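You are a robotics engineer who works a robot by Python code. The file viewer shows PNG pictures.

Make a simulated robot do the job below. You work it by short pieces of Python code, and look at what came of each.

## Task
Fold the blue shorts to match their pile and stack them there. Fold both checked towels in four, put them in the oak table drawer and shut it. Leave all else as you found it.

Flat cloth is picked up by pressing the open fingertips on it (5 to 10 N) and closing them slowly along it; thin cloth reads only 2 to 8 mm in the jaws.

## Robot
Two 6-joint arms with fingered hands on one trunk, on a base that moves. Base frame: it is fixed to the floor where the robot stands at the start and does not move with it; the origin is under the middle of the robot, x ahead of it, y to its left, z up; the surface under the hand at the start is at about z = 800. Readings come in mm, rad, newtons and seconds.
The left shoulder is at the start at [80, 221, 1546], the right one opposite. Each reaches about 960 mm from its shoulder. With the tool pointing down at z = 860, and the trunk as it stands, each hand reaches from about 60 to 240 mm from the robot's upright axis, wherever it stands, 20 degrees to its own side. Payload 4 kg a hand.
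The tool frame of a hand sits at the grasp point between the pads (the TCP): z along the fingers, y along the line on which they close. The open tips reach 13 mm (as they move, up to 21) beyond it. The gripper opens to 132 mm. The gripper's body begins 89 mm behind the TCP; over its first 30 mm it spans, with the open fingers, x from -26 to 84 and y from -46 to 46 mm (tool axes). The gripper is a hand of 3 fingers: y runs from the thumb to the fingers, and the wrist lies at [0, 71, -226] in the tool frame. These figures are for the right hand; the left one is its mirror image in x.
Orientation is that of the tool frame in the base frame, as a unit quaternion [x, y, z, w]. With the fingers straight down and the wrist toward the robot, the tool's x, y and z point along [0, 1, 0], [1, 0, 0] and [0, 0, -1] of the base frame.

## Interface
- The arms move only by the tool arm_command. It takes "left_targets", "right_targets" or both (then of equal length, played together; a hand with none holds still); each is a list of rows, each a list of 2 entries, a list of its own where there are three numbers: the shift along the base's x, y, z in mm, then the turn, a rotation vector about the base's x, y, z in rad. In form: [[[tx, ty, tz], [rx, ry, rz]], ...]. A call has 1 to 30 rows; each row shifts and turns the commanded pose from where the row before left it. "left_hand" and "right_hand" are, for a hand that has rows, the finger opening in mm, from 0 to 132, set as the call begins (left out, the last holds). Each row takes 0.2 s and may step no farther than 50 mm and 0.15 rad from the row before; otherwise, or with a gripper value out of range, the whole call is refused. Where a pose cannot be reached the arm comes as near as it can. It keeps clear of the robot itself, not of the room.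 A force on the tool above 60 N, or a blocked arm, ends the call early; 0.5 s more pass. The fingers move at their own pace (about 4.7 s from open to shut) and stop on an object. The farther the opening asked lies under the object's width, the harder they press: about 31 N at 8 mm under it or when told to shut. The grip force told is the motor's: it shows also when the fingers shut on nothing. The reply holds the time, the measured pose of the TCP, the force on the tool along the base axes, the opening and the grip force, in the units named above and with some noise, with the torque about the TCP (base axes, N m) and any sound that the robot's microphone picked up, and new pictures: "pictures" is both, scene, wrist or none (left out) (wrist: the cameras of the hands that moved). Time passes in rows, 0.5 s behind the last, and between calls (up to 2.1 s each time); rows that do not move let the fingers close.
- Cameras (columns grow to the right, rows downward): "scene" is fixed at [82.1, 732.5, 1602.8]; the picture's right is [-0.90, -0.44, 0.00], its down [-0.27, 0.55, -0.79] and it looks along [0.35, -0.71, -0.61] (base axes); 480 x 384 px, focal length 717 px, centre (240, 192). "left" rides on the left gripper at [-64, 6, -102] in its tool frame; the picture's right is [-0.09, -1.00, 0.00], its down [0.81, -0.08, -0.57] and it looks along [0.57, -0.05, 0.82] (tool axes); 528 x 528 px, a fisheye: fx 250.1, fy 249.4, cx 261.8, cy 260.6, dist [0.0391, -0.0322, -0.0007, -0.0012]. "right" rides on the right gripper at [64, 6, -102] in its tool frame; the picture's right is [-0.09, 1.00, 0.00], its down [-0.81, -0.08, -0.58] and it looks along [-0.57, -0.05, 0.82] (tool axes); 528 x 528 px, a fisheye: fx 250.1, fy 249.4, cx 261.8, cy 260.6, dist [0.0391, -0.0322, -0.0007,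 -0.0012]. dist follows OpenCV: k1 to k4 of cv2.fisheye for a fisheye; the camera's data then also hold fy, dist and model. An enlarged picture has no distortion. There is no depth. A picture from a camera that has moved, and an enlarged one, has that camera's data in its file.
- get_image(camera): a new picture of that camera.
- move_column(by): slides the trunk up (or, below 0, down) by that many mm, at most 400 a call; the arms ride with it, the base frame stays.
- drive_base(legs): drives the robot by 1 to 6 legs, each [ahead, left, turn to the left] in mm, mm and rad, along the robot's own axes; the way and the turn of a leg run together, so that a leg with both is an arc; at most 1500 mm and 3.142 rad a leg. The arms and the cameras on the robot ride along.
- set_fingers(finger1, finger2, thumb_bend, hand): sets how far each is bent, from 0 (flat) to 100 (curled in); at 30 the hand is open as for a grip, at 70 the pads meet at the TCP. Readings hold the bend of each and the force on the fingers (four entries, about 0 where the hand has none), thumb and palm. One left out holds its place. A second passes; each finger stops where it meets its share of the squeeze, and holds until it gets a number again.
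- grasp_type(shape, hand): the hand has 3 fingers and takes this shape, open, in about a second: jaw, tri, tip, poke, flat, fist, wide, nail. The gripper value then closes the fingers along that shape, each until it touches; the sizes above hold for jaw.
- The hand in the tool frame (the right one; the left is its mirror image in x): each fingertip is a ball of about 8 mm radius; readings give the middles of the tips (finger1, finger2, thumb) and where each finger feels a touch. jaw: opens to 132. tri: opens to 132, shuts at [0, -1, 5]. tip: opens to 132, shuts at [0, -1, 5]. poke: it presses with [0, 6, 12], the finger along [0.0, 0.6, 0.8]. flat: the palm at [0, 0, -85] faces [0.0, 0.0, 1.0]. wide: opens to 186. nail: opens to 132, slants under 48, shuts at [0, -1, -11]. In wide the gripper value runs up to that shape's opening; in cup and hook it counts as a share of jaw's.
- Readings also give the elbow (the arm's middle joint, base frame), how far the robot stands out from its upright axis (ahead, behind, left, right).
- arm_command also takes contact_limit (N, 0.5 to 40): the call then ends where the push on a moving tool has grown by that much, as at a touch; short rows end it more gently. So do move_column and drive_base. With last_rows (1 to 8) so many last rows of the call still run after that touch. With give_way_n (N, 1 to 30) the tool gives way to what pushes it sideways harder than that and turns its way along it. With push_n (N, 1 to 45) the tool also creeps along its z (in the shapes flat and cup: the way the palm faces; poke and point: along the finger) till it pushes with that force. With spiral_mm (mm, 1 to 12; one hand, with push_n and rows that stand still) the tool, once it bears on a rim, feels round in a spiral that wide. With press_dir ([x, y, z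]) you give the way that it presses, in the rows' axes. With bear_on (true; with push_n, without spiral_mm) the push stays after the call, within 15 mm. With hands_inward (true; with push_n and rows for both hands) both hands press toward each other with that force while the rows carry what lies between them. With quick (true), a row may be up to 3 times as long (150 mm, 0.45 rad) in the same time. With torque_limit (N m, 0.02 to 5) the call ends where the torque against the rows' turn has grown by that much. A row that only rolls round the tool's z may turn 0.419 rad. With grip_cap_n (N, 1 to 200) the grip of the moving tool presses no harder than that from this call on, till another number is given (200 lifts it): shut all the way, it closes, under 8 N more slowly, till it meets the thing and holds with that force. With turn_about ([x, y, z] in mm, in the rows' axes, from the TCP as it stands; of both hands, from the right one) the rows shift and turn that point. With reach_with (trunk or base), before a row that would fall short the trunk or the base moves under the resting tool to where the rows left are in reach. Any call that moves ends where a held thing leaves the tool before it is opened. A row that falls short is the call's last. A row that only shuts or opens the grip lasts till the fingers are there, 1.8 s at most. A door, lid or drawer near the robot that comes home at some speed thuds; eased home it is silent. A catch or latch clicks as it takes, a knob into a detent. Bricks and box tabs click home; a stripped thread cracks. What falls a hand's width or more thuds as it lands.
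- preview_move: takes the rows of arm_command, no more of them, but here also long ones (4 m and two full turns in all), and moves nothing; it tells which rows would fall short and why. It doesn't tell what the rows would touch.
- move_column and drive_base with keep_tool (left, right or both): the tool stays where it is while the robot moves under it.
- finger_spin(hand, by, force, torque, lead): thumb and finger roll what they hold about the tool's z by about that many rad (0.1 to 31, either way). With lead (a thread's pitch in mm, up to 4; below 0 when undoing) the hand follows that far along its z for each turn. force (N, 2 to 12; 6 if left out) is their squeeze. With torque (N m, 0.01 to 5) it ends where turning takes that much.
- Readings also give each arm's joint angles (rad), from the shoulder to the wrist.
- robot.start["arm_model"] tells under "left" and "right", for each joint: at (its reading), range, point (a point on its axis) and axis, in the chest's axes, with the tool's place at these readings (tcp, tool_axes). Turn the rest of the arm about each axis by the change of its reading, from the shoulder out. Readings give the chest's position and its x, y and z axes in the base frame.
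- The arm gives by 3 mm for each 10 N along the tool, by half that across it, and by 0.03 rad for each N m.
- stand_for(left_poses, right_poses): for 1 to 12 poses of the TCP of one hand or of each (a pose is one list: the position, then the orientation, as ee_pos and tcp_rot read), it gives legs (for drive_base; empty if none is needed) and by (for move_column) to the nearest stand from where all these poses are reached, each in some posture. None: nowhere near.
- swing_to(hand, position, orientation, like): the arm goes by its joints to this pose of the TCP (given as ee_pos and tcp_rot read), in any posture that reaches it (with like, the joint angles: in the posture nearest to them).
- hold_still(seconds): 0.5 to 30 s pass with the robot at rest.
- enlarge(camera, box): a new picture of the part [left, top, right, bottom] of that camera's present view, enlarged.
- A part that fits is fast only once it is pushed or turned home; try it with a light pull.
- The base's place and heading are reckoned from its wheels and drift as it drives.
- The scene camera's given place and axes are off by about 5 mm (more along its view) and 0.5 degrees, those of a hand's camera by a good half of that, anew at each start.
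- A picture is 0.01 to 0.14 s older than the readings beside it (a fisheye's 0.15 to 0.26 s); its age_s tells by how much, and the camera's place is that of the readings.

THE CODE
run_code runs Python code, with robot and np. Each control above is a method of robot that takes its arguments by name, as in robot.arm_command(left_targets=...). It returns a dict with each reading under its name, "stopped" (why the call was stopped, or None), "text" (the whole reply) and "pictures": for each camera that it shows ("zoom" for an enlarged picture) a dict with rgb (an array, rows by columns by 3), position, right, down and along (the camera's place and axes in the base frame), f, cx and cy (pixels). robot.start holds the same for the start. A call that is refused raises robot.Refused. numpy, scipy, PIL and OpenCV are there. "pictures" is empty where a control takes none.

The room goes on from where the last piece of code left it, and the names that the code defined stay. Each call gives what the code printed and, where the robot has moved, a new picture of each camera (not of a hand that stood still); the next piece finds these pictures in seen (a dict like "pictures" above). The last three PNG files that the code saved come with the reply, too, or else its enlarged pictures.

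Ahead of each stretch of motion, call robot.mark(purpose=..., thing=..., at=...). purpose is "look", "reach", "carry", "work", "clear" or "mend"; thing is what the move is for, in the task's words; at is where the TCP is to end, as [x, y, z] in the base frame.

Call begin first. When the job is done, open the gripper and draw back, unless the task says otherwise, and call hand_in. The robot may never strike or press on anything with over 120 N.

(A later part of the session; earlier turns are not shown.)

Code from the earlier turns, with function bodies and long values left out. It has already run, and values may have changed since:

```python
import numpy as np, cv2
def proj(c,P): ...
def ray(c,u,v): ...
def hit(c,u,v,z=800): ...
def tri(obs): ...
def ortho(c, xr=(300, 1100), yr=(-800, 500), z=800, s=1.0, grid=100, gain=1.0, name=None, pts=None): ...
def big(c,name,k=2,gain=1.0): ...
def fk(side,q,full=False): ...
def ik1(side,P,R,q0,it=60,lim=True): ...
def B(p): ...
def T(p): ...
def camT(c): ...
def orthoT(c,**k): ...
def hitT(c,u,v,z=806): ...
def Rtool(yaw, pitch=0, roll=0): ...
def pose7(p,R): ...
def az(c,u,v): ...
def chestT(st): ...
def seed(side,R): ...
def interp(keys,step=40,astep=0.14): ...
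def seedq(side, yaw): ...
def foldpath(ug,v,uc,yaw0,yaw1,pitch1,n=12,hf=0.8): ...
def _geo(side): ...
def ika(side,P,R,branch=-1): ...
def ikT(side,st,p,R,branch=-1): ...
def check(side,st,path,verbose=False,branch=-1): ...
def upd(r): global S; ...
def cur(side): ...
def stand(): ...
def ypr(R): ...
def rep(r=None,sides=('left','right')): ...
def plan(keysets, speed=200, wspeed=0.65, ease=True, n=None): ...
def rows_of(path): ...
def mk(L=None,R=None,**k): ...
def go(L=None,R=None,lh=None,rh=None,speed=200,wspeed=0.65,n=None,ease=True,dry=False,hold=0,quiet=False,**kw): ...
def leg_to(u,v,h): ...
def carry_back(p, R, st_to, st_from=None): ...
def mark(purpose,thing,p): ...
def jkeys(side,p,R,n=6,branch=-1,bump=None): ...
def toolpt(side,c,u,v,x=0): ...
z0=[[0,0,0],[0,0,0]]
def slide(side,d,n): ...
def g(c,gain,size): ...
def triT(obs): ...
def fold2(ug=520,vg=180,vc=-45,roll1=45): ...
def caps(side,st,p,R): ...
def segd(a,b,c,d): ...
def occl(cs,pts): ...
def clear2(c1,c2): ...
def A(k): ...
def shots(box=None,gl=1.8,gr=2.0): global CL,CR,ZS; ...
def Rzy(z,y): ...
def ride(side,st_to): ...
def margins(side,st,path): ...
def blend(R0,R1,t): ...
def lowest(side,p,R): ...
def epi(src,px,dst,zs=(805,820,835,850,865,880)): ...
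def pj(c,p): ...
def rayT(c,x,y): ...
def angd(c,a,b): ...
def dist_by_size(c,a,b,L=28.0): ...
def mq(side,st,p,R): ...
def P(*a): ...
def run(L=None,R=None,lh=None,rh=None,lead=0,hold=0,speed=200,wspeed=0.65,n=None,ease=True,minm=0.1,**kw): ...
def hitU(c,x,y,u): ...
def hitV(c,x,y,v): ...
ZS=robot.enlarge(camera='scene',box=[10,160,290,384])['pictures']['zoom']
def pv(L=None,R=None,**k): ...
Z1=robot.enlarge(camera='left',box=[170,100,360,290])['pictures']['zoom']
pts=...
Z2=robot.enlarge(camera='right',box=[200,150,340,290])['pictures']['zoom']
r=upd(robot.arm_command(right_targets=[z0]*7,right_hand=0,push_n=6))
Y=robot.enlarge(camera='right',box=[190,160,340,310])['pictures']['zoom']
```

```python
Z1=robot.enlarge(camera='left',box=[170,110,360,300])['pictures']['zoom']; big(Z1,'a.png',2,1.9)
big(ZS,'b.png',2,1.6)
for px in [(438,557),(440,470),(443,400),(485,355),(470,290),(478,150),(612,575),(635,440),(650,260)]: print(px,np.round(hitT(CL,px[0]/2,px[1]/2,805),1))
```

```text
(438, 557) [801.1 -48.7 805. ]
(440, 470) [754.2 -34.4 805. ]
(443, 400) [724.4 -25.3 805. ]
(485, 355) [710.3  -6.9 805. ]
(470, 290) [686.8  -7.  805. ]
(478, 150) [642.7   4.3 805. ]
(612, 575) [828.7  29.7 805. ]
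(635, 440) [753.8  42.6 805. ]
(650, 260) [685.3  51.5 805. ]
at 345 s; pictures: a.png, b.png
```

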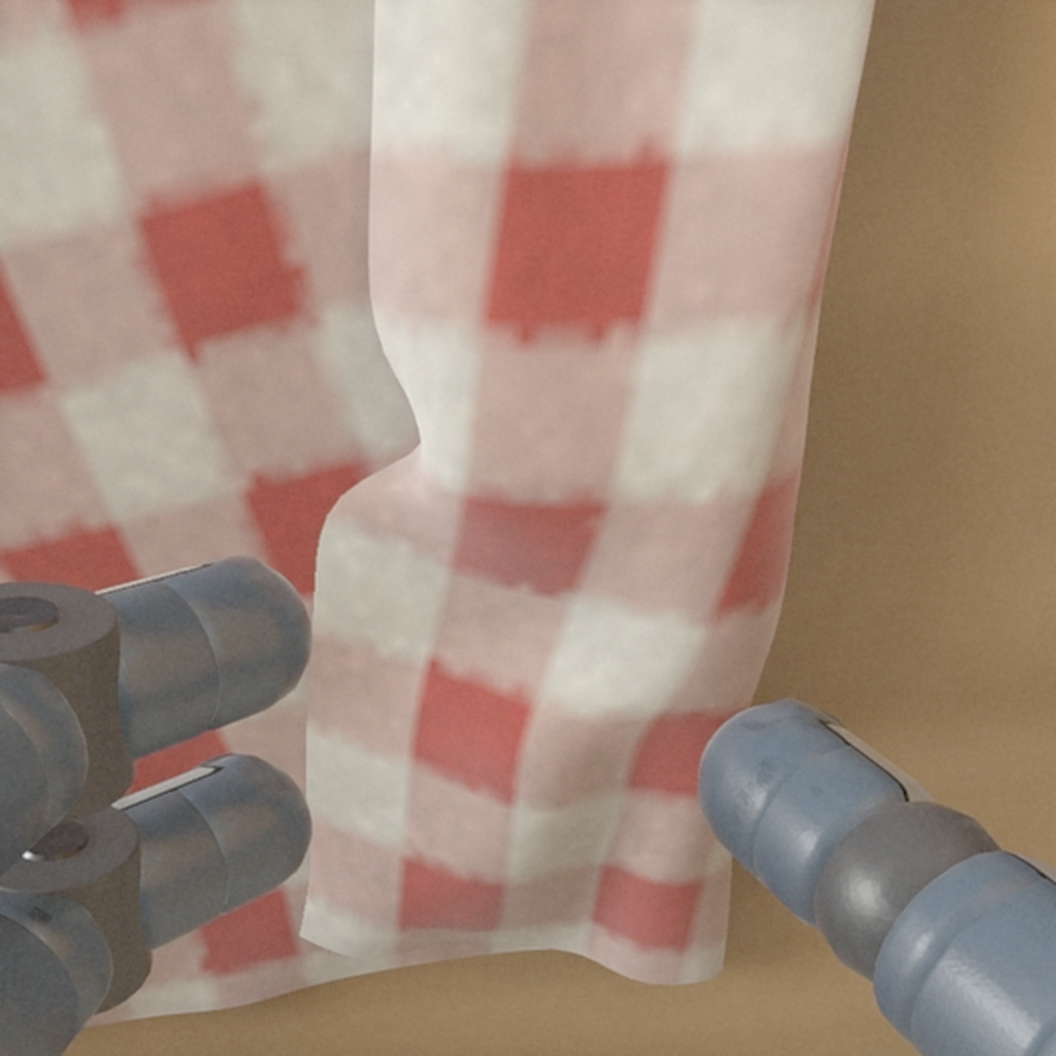

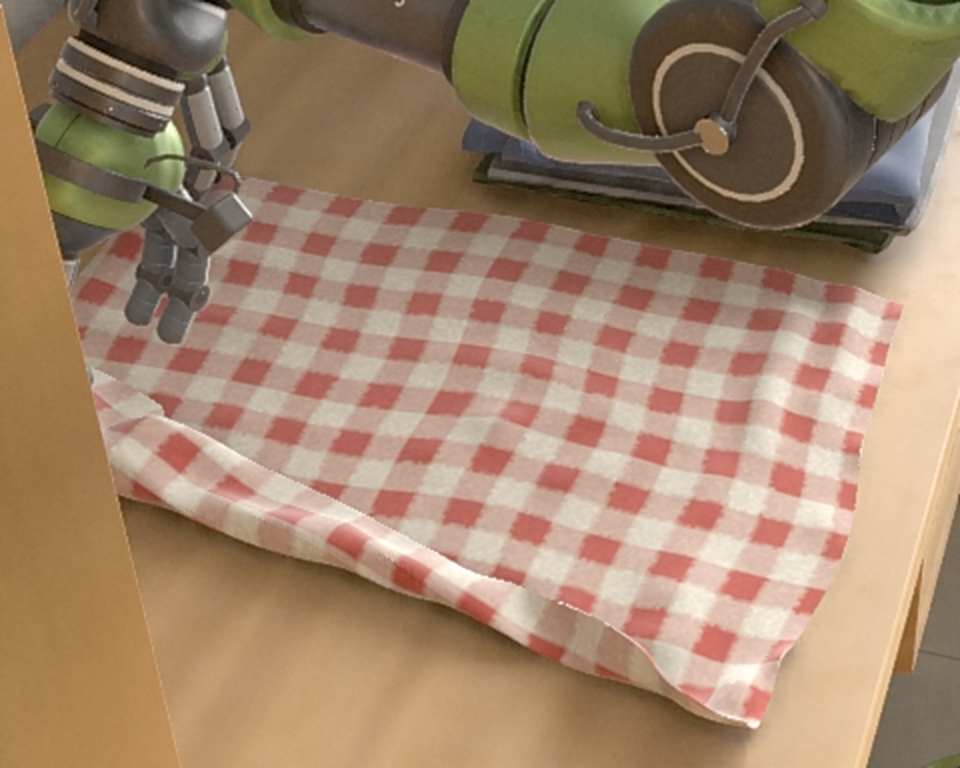

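```python
mark('mend','red checked towel',[764,-4,816])
Rp=Rtool(-107,3,1)
r=run(L=[(P(763,-5,820),Rp)],lh=34,speed=90)
r=upd(robot.arm_command(left_targets=[z0]*4,push_n=4)); rep(r,['left'])
Y=robot.enlarge(camera='left',box=[170,140,360,330])['pictures']['zoom']; big(Y,'a.png',2,2.0)
r=upd(robot.arm_command(left_targets=slide('left',-17,6)+[z0]*1,left_hand=0,push_n=4)); rep(r,['left'])
Y=robot.enlarge(camera='left',box=[170,140,360,330])['pictures']['zoom']; big(Y,'b.png',2,2.0)
Y=robot.enlarge(camera='right',box=[240,330,380,450])['pictures']['zoom']; big(Y,'c.png',2,2.0)
```

```text
plan left 5 D 642..714 margin 0.51 (j5@0) jump 0.19 elz 1142 elu 354..441 elv 9..33
  | left joints allow a turn about the tool's z of: [1.222, -0.175]
left [763.1  -5.  820.2] [-107.1    3.3    1.1] F [ 0.3 -0.  -0.9] gap 34.7 grip 0.0 ff [0.0, 0.1, 0.0, 0.0, 0.0, 0.1] q [-0.3   0.64  0.59 -0.78 -1.28 -1.3 ]
stand [ 106.6 -133.5    0.  1474.7] t 346.9
  | left joints allow a turn about the tool's z of: [1.222, 0.0]
left [764.   -5.7 816.3] [-107.1    3.3    1.1] F [-0.9 -1.1  5.1] gap 33.7 grip 0.1 ff [0.1, 0.0, 0.0, 0.1, 0.0, 0.0] q [-0.3   0.66  0.53 -0.78 -1.25 -1.28]
stand [ 106.6 -133.5    0.  1474.8] t 348.2
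  | left joints allow a turn about the tool's z of: [1.222, 0.0]
left [769.6   9.8 816.7] [-107.1    3.2    1. ] F [-0.1 -1.6  3.1] gap 0.0 grip 30.8 ff [0.0, 0.0, 0.0, 0.1, 0.0, 0.1] q [-0.27  0.67  0.52 -0.78 -1.23 -1.3 ]
stand [ 106.6 -133.5    0.  1474.7] t 350.5
at 351 s; pictures: scene, left, a.png, b.png, c.png
```

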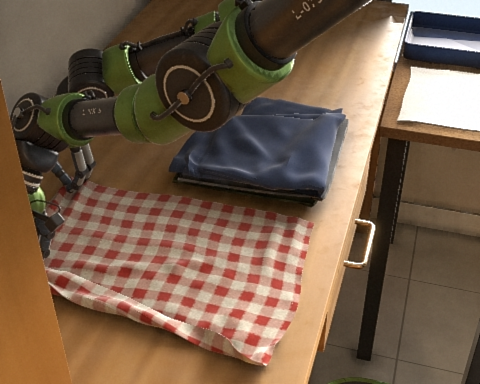

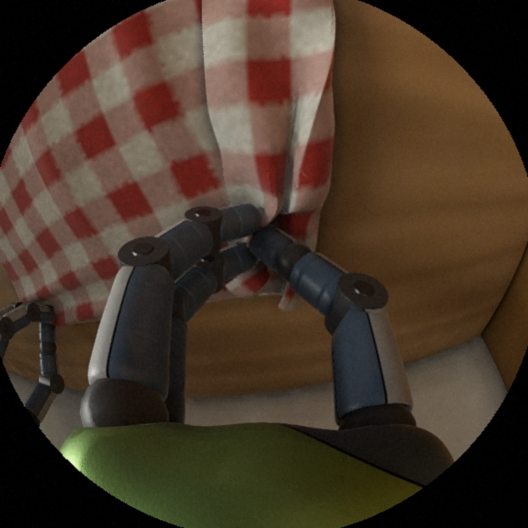

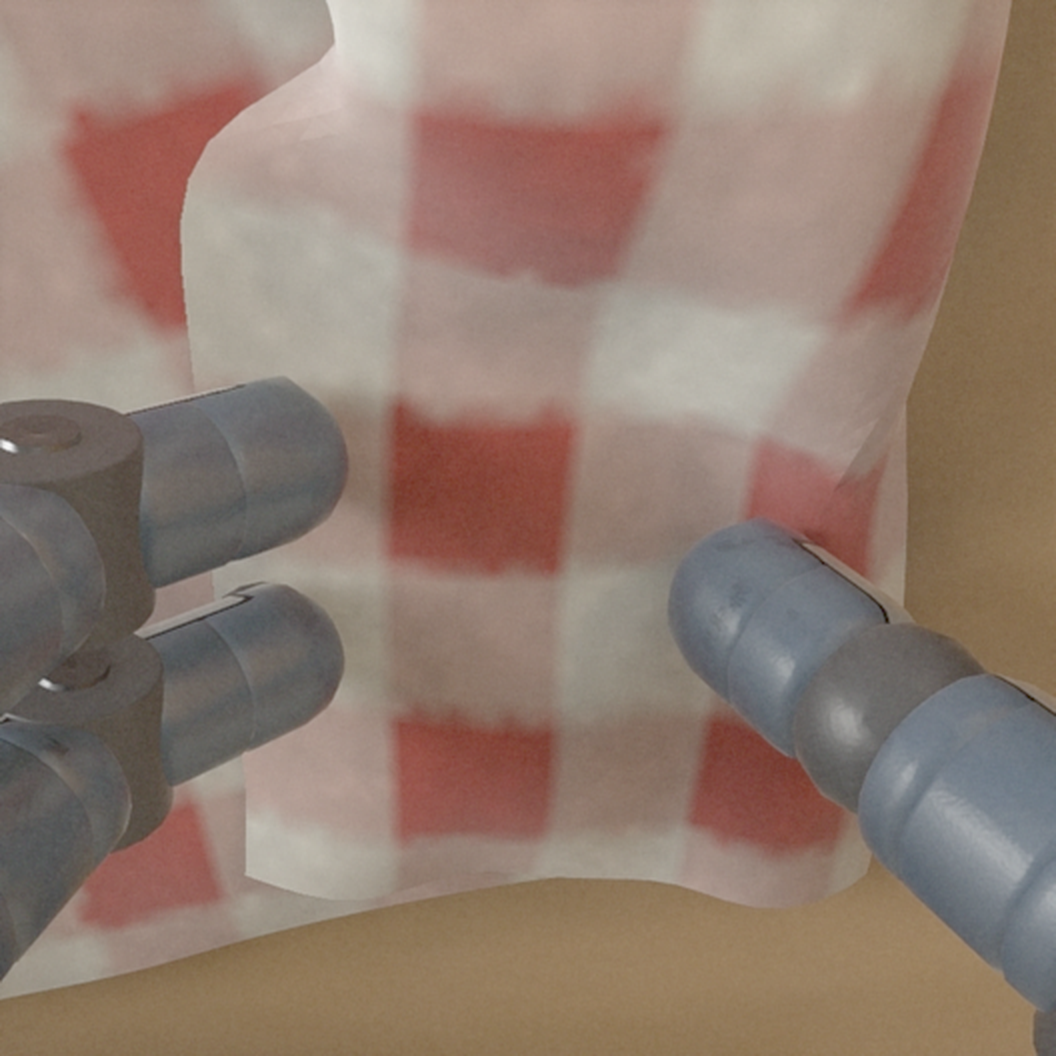

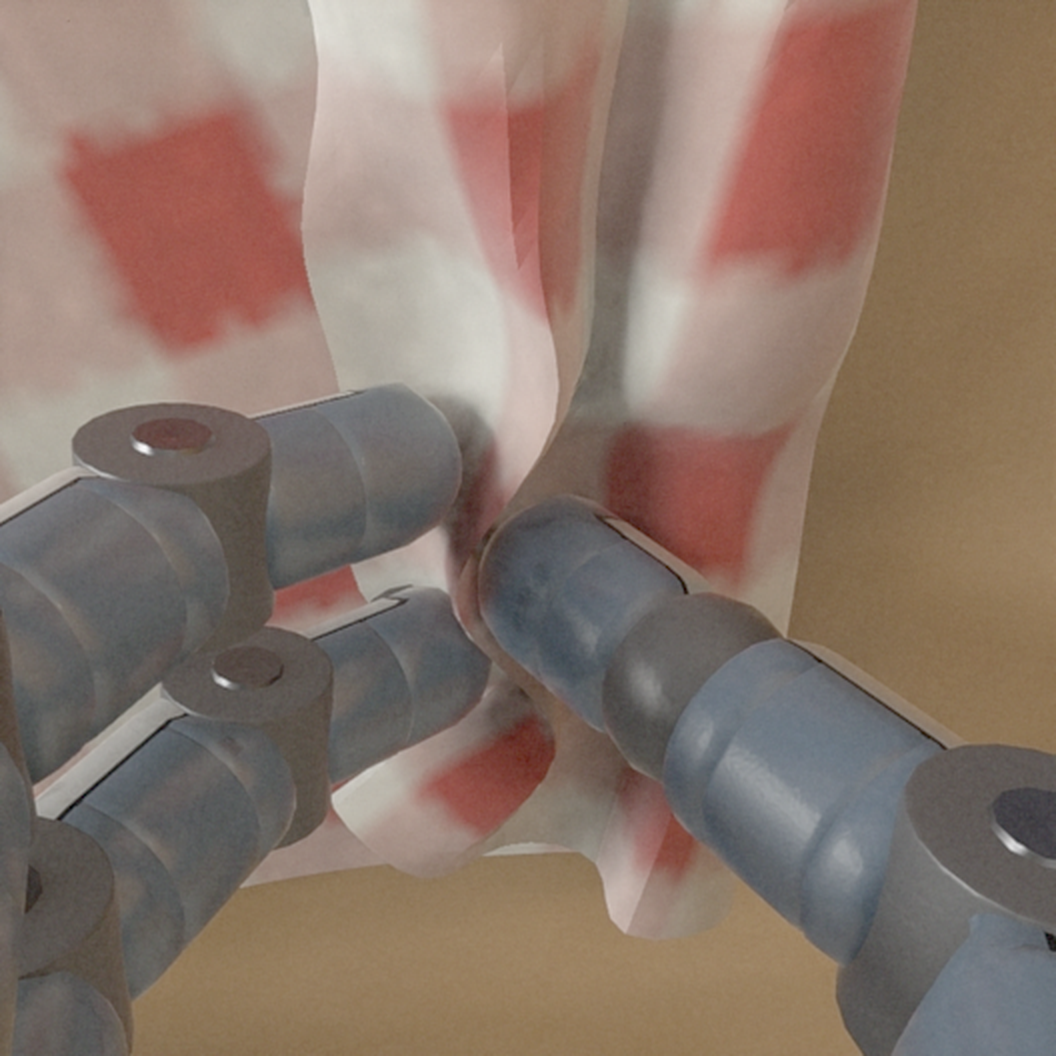

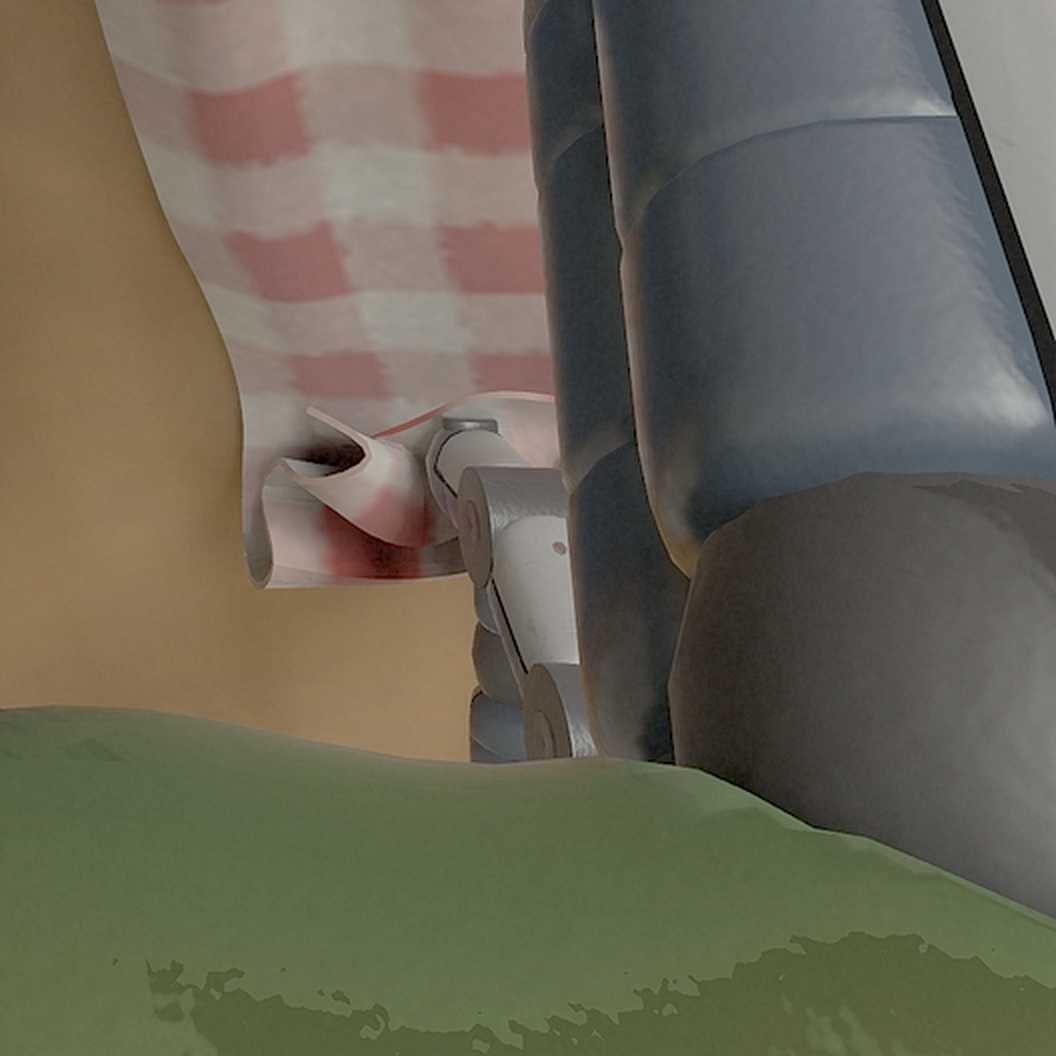

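```python
mark('mend','red checked towel',[778,62,840])
Lk=[(P(770,18,850),Rtool(-105,4,-6)),(P(774,42,878),Rtool(-100,5,-20)),(P(778,60,845),Rtool(-97,5,-35))]
r=run(L=Lk,speed=90)
shots([10,160,340,384],2.0,2.2)
```

```text
plan left 8 D 665..717 margin 0.64 (j5@5) jump 0.18 elz 1167 elu 403..452 elv 14..105
  | left joints allow a turn about the tool's z of: [1.047, -0.349]
left [776.3  61.5 842.6] [-98.3   5.8 -35.2] F [-1.  -1.2 -0.8] gap 0.0 grip 30.9 ff [0.0, 0.0, 0.1, 0.0, 0.0, 0.0] q [ 0.08  0.57  0.78 -0.08 -1.2  -1.68]
stand [ 106.6 -133.5    0.  1474.6] t 353.2
at 354 s; pictures: scene, left, a.png, b.png, c.png
```

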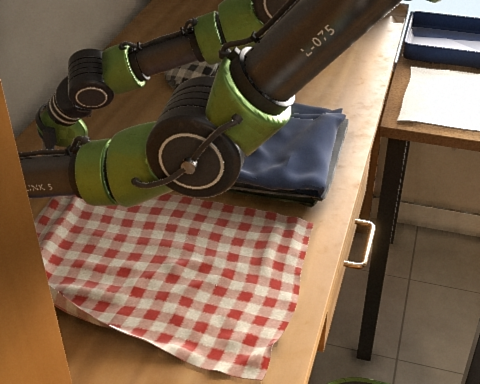

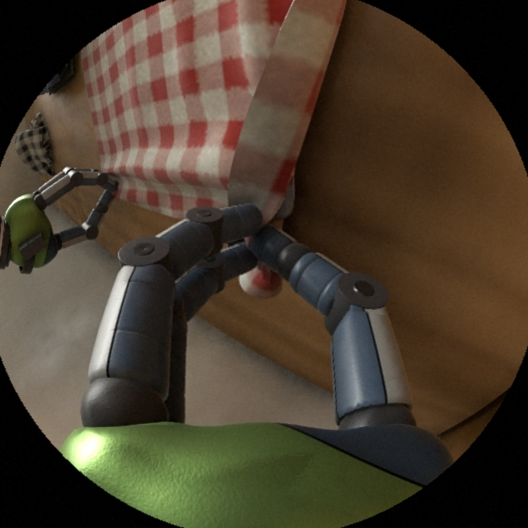

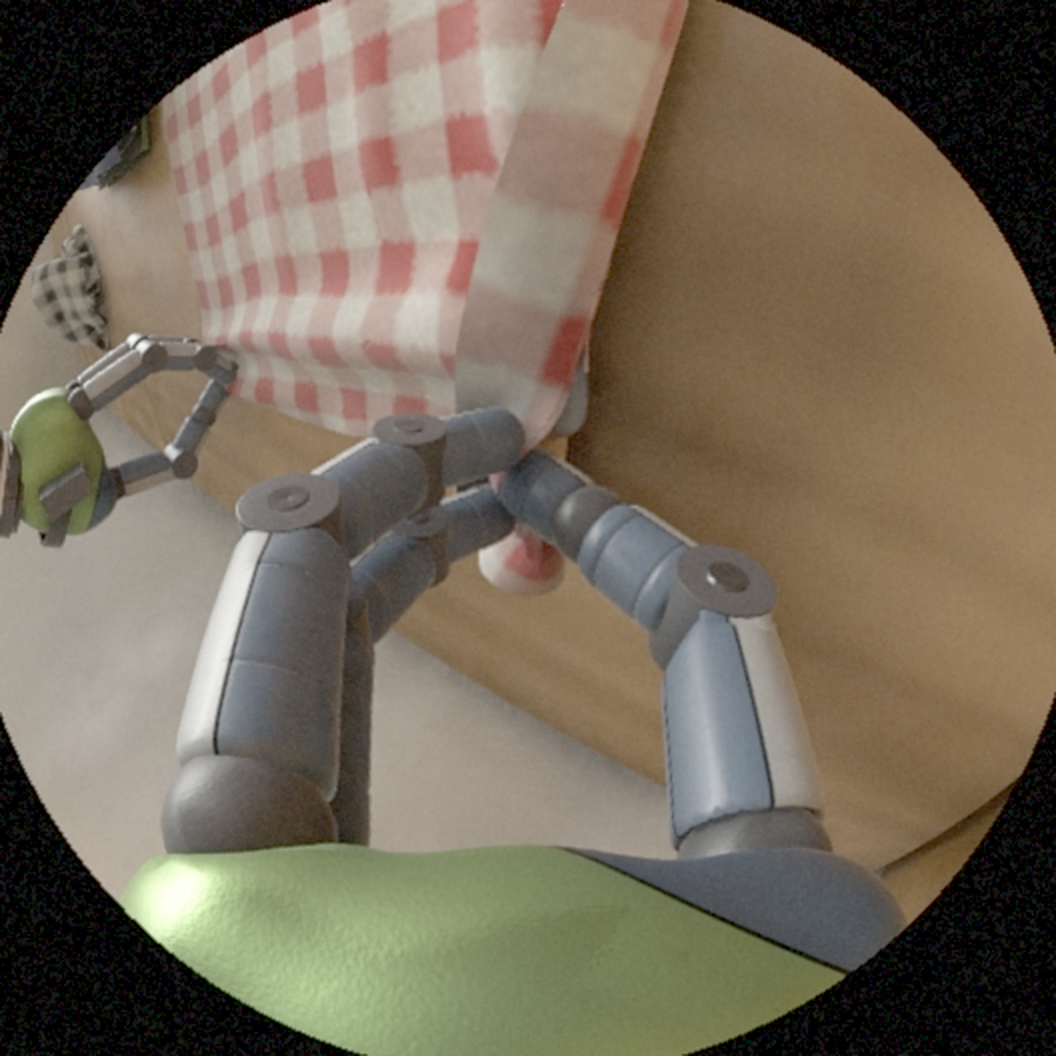

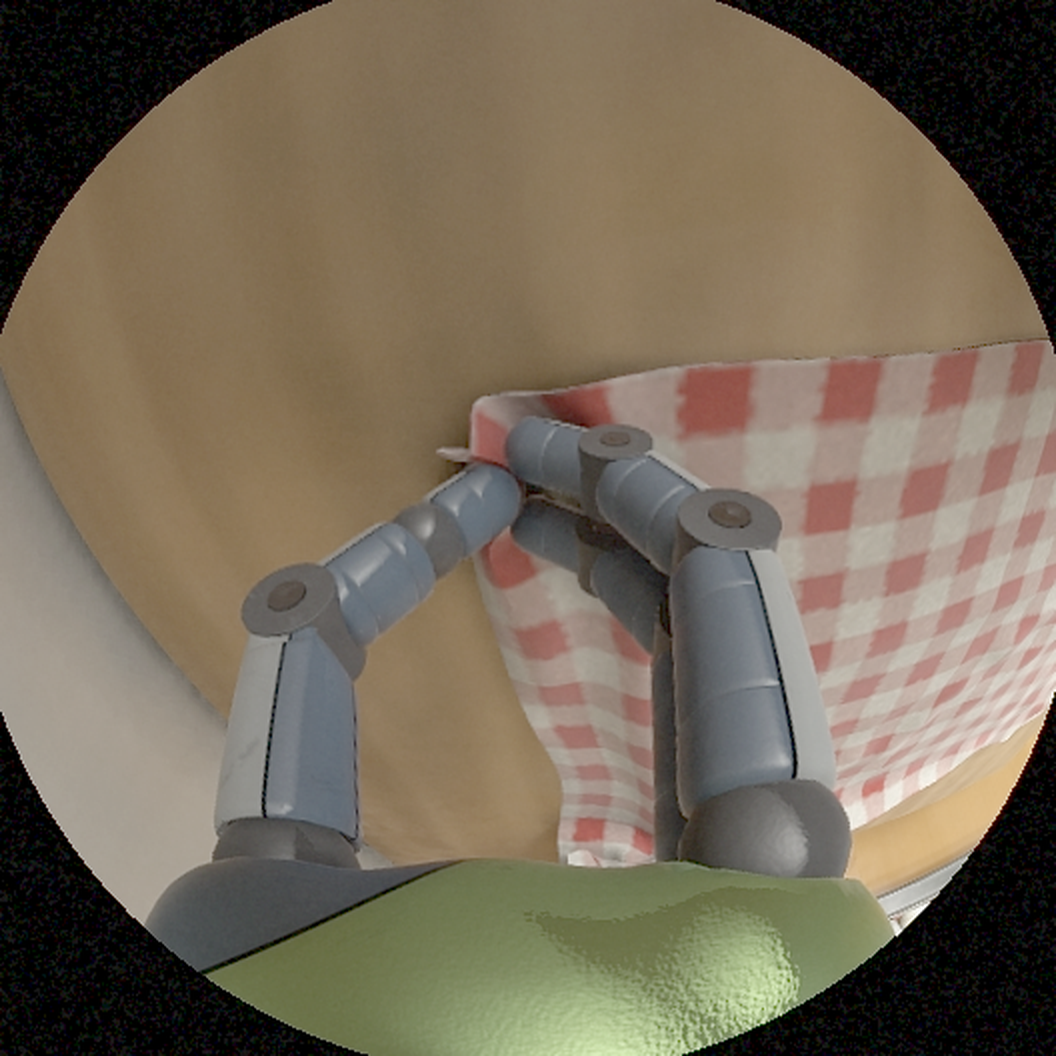

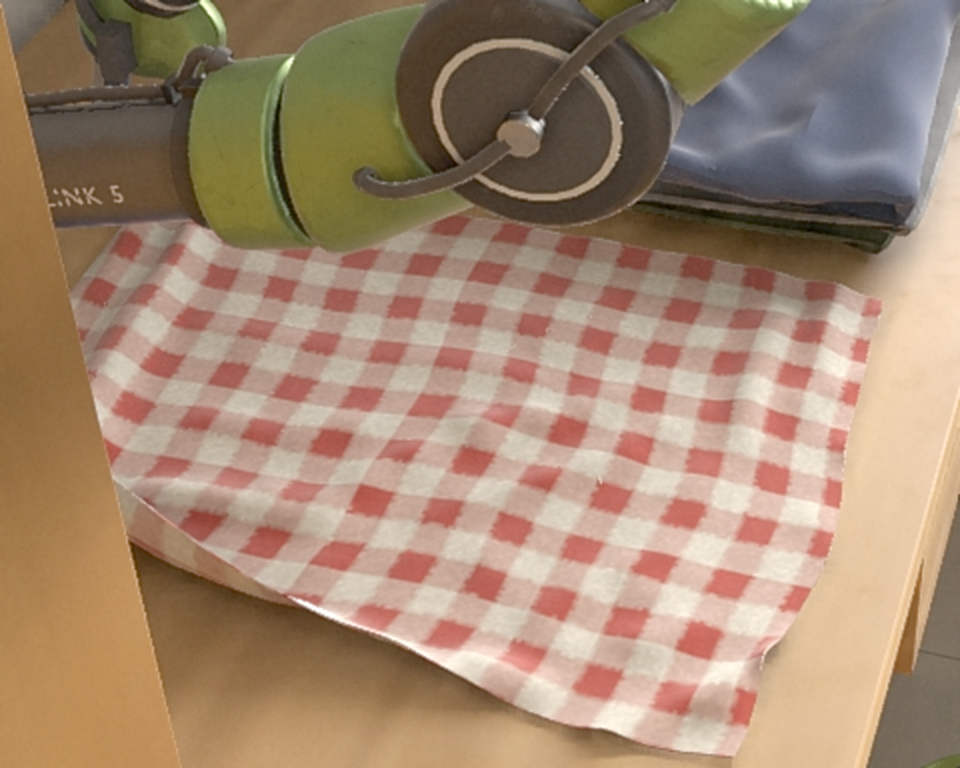

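```python
mark('reach','red checked towel',[800,100,866])
Lk=[(P(778,84,833),Rtool(-98,5,-21)),(P(779,114,825),Rtool(-99,5,-8)),(P(780,142,828),Rtool(-103,5,-3)),(P(782,140,868),Rtool(-125,4,-2)),(P(794,100,872),Rtool(-163,2,-2))]
print(pv(L=Lk,speed=100))
r=run(L=Lk,lh=33,lead=4,speed=100,wspeed=0.7)
shots([10,160,340,384],2.0,2.2)
```

```text
['every row is in reach']
plan left 14 D 652..700 margin 0.26 (j6@14) jump 0.17 elz 1150 elu 377..430 elv 82..106
  | left joints allow a turn about the tool's z of: [0.175, -1.396]
left [794.4 100.1 871.8] [-163.1    2.    -2.1] F [ 0.   0.8 -1.4] gap 33.7 grip 0.1 ff [0.1, 0.0, 0.0, 0.0, 0.0, 0.0] q [-0.    0.42  1.11 -0.21 -0.83 -2.75]
stand [ 106.6 -133.5    0.  1474.6] t 358.6
at 359 s; pictures: scene, left, a.png, b.png, c.png
```

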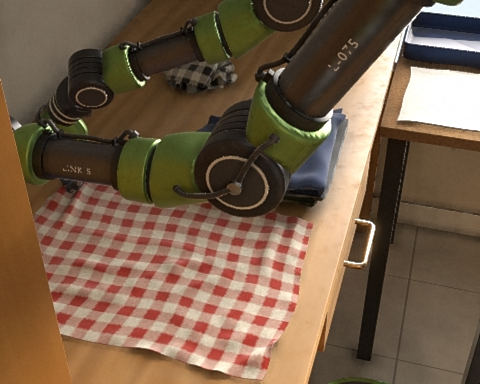

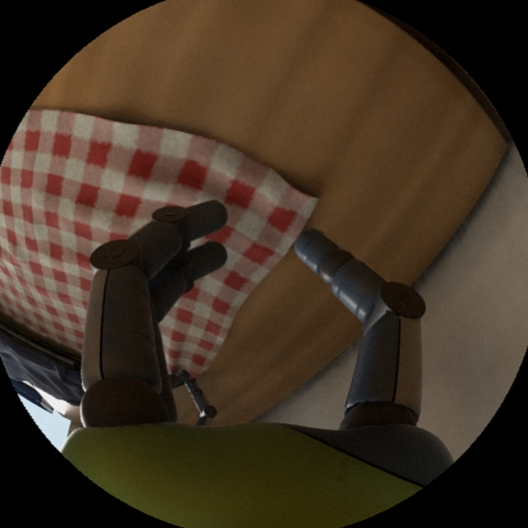

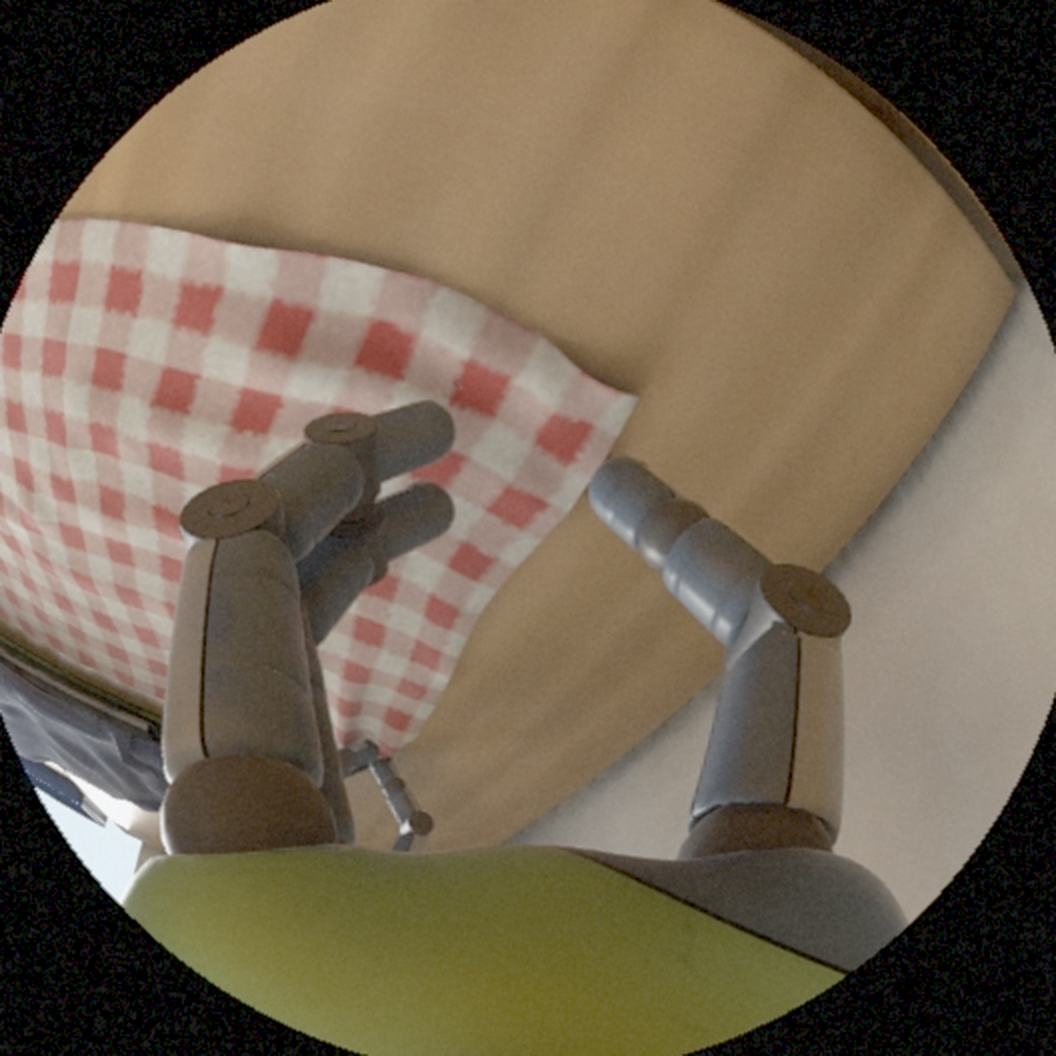

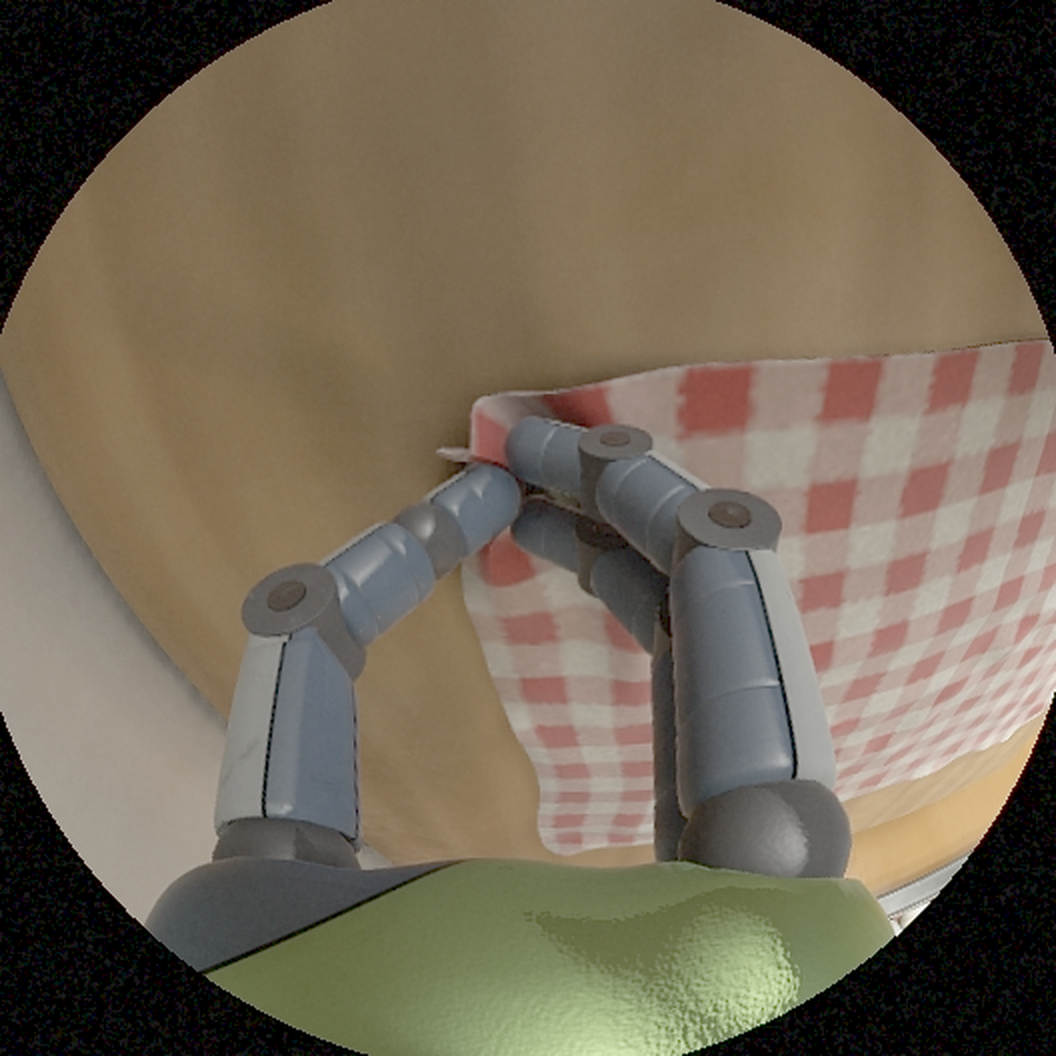

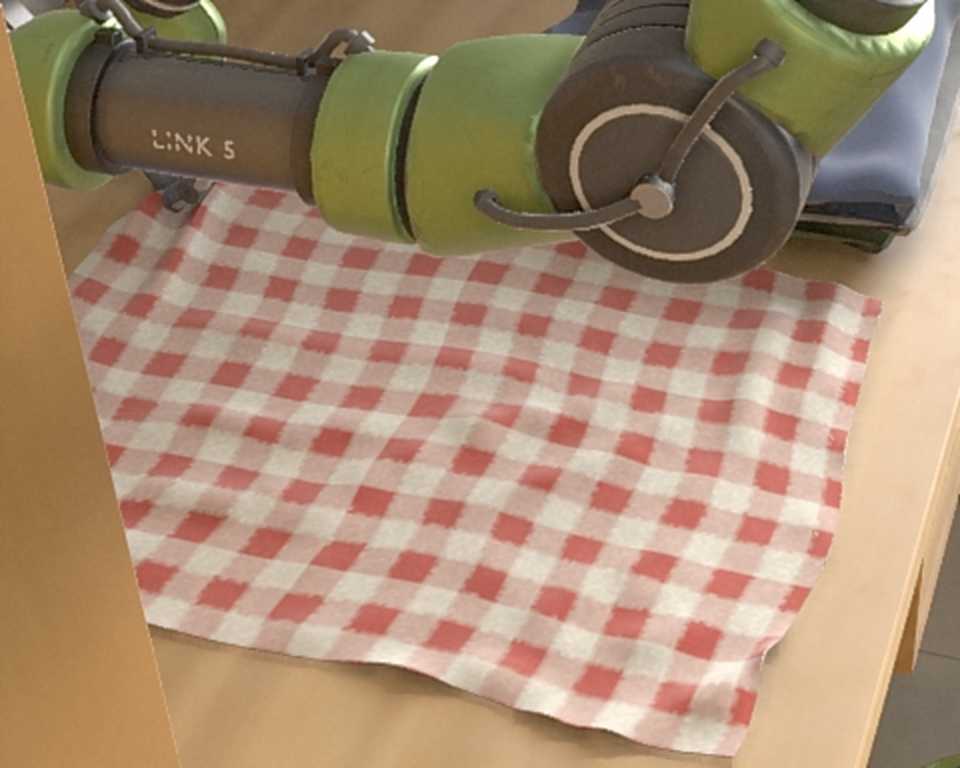

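```python
for px in [(638,397),(560,520),(500,590),(430,720),(555,345),(440,285),(250,245)]: print(px,np.round(hitT(CL,px[0]/2,px[1]/2,803),1))
for px in [(881,300),(738,755),(840,480),(765,655),(150,623),(400,668)]: print('scene',px,np.round(hitT(ZS,px[0]/2,px[1]/2,803),1))
orthoT(ZS,xr=(300,900),yr=(-300,200),z=803,s=1.8,name='b.png',gain=1.6,grid=50)
Y=robot.enlarge(camera='left',box=[220,140,360,280])['pictures']['zoom']; big(Y,'a.png',2,2.0)
```

```text
(638, 397) [835.  114.6 803. ]
(560, 520) [832.   51.8 803. ]
(500, 590) [823.1   2.8 803. ]
(430, 720) [ 823.5 -133.1  803. ]
(555, 345) [798.8 120.7 803. ]
(440, 285) [755.1 126.5 803. ]
(250, 245) [685.8 121.9 803. ]
scene (881, 300) [ 356.2 -239.7  803. ]
scene (738, 755) [350.2 105.5 803. ]
scene (840, 480) [345.5 -85.5 803. ]
scene (765, 655) [353.4  43.4 803. ]
scene (150, 623) [653.4 112.4 803. ]
scene (400, 668) [522.4 102.9 803. ]
at 359 s; pictures: b.png, a.png
```

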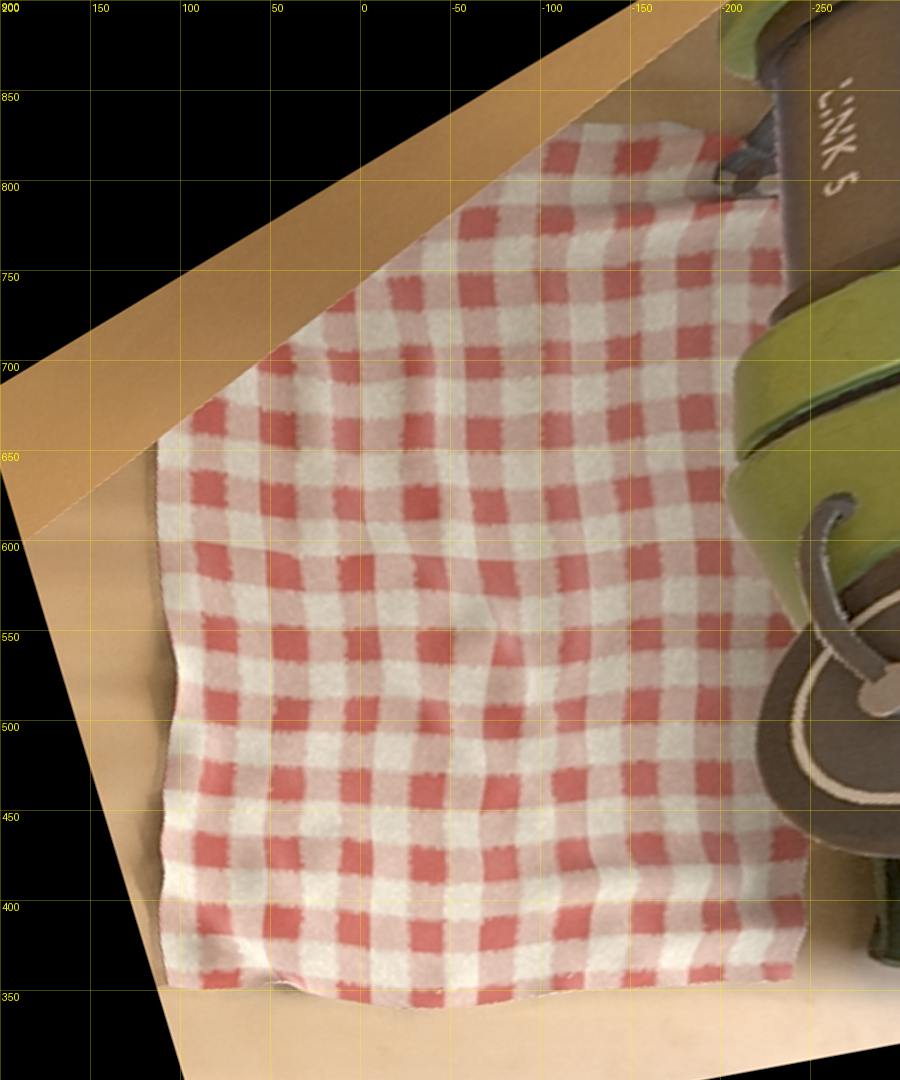

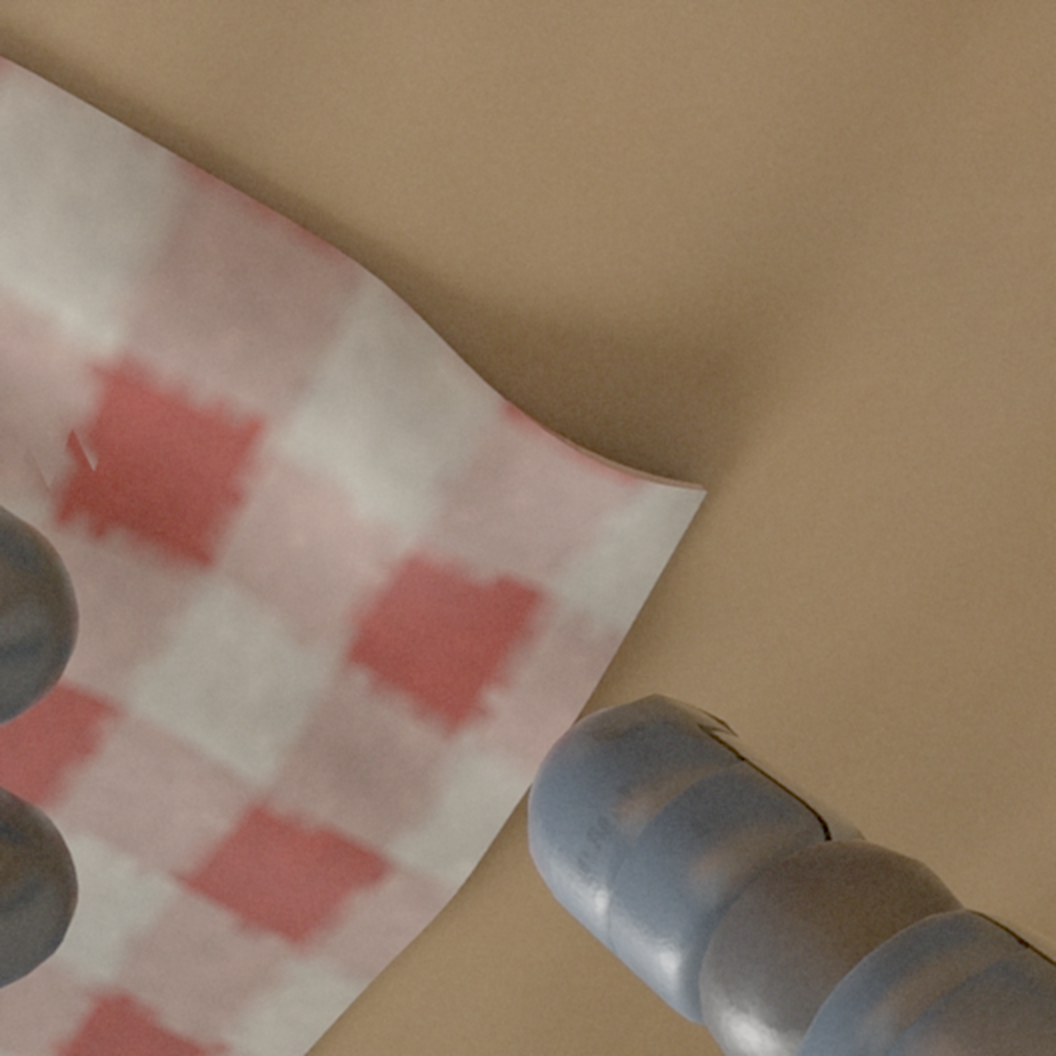

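```python
mark('reach','red checked towel',[804,97,815])
r=run(L=[(P(803.5,97,818),Rtool(-166,1,-1))],speed=90)
r=upd(robot.arm_command(left_targets=[z0]*4,push_n=6)); rep(r,['left'])
r=upd(robot.arm_command(left_targets=slide('left',8,6)+[z0],left_hand=0,push_n=6)); rep(r,['left'])
shots([10,160,340,384],2.0,2.2)
Y=robot.enlarge(camera='left',box=[190,160,340,310])['pictures']['zoom']; big(Y,'b.png',2,2.2)
```

```text
plan left 5 D 654..695 margin 0.26 (j6@1) jump 0.09 elz 1151 elu 379..413 elv 85..86
  | left joints allow a turn about the tool's z of: [0.0, -0.698]
left [803.4  96.6 818.2] [-166.     1.3   -1.2] F [-0.3 -0.  -0.8] gap 33.7 grip 0.0 ff [0.0, 0.1, 0.1, 0.0, 0.0, 0.1] q [-0.01  0.52  0.8  -0.25 -0.63 -2.74]
stand [ 106.6 -133.5    0.  1474.6] t 360.4
  | left joints allow a turn about the tool's z of: [0.0, -0.698]
left [803.9  96.2 814.8] [-166.     1.1   -1. ] F [-2.9 -0.2  6.9] gap 34.0 grip 0.0 ff [0.0, 0.0, 0.1, 0.0, 0.0, 0.1] q [-0.01  0.53  0.76 -0.26 -0.61 -2.73]
stand [ 106.6 -133.5    0.  1474.8] t 361.3
  | left joints allow a turn about the tool's z of: [0.0, -0.873]
left [796.4  94.4 815.1] [-166.     1.3   -1.1] F [-1.6 -0.2  8.1] gap 0.0 grip 4.8 ff [0.0, 0.0, 0.1, 0.1, 0.0, 0.0] q [-0.01  0.49  0.83 -0.25 -0.63 -2.73]
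stand [ 106.6 -133.5    0.  1474.8] t 363.4
at 364 s; pictures: scene, left, a.png, c.png, b.png
```

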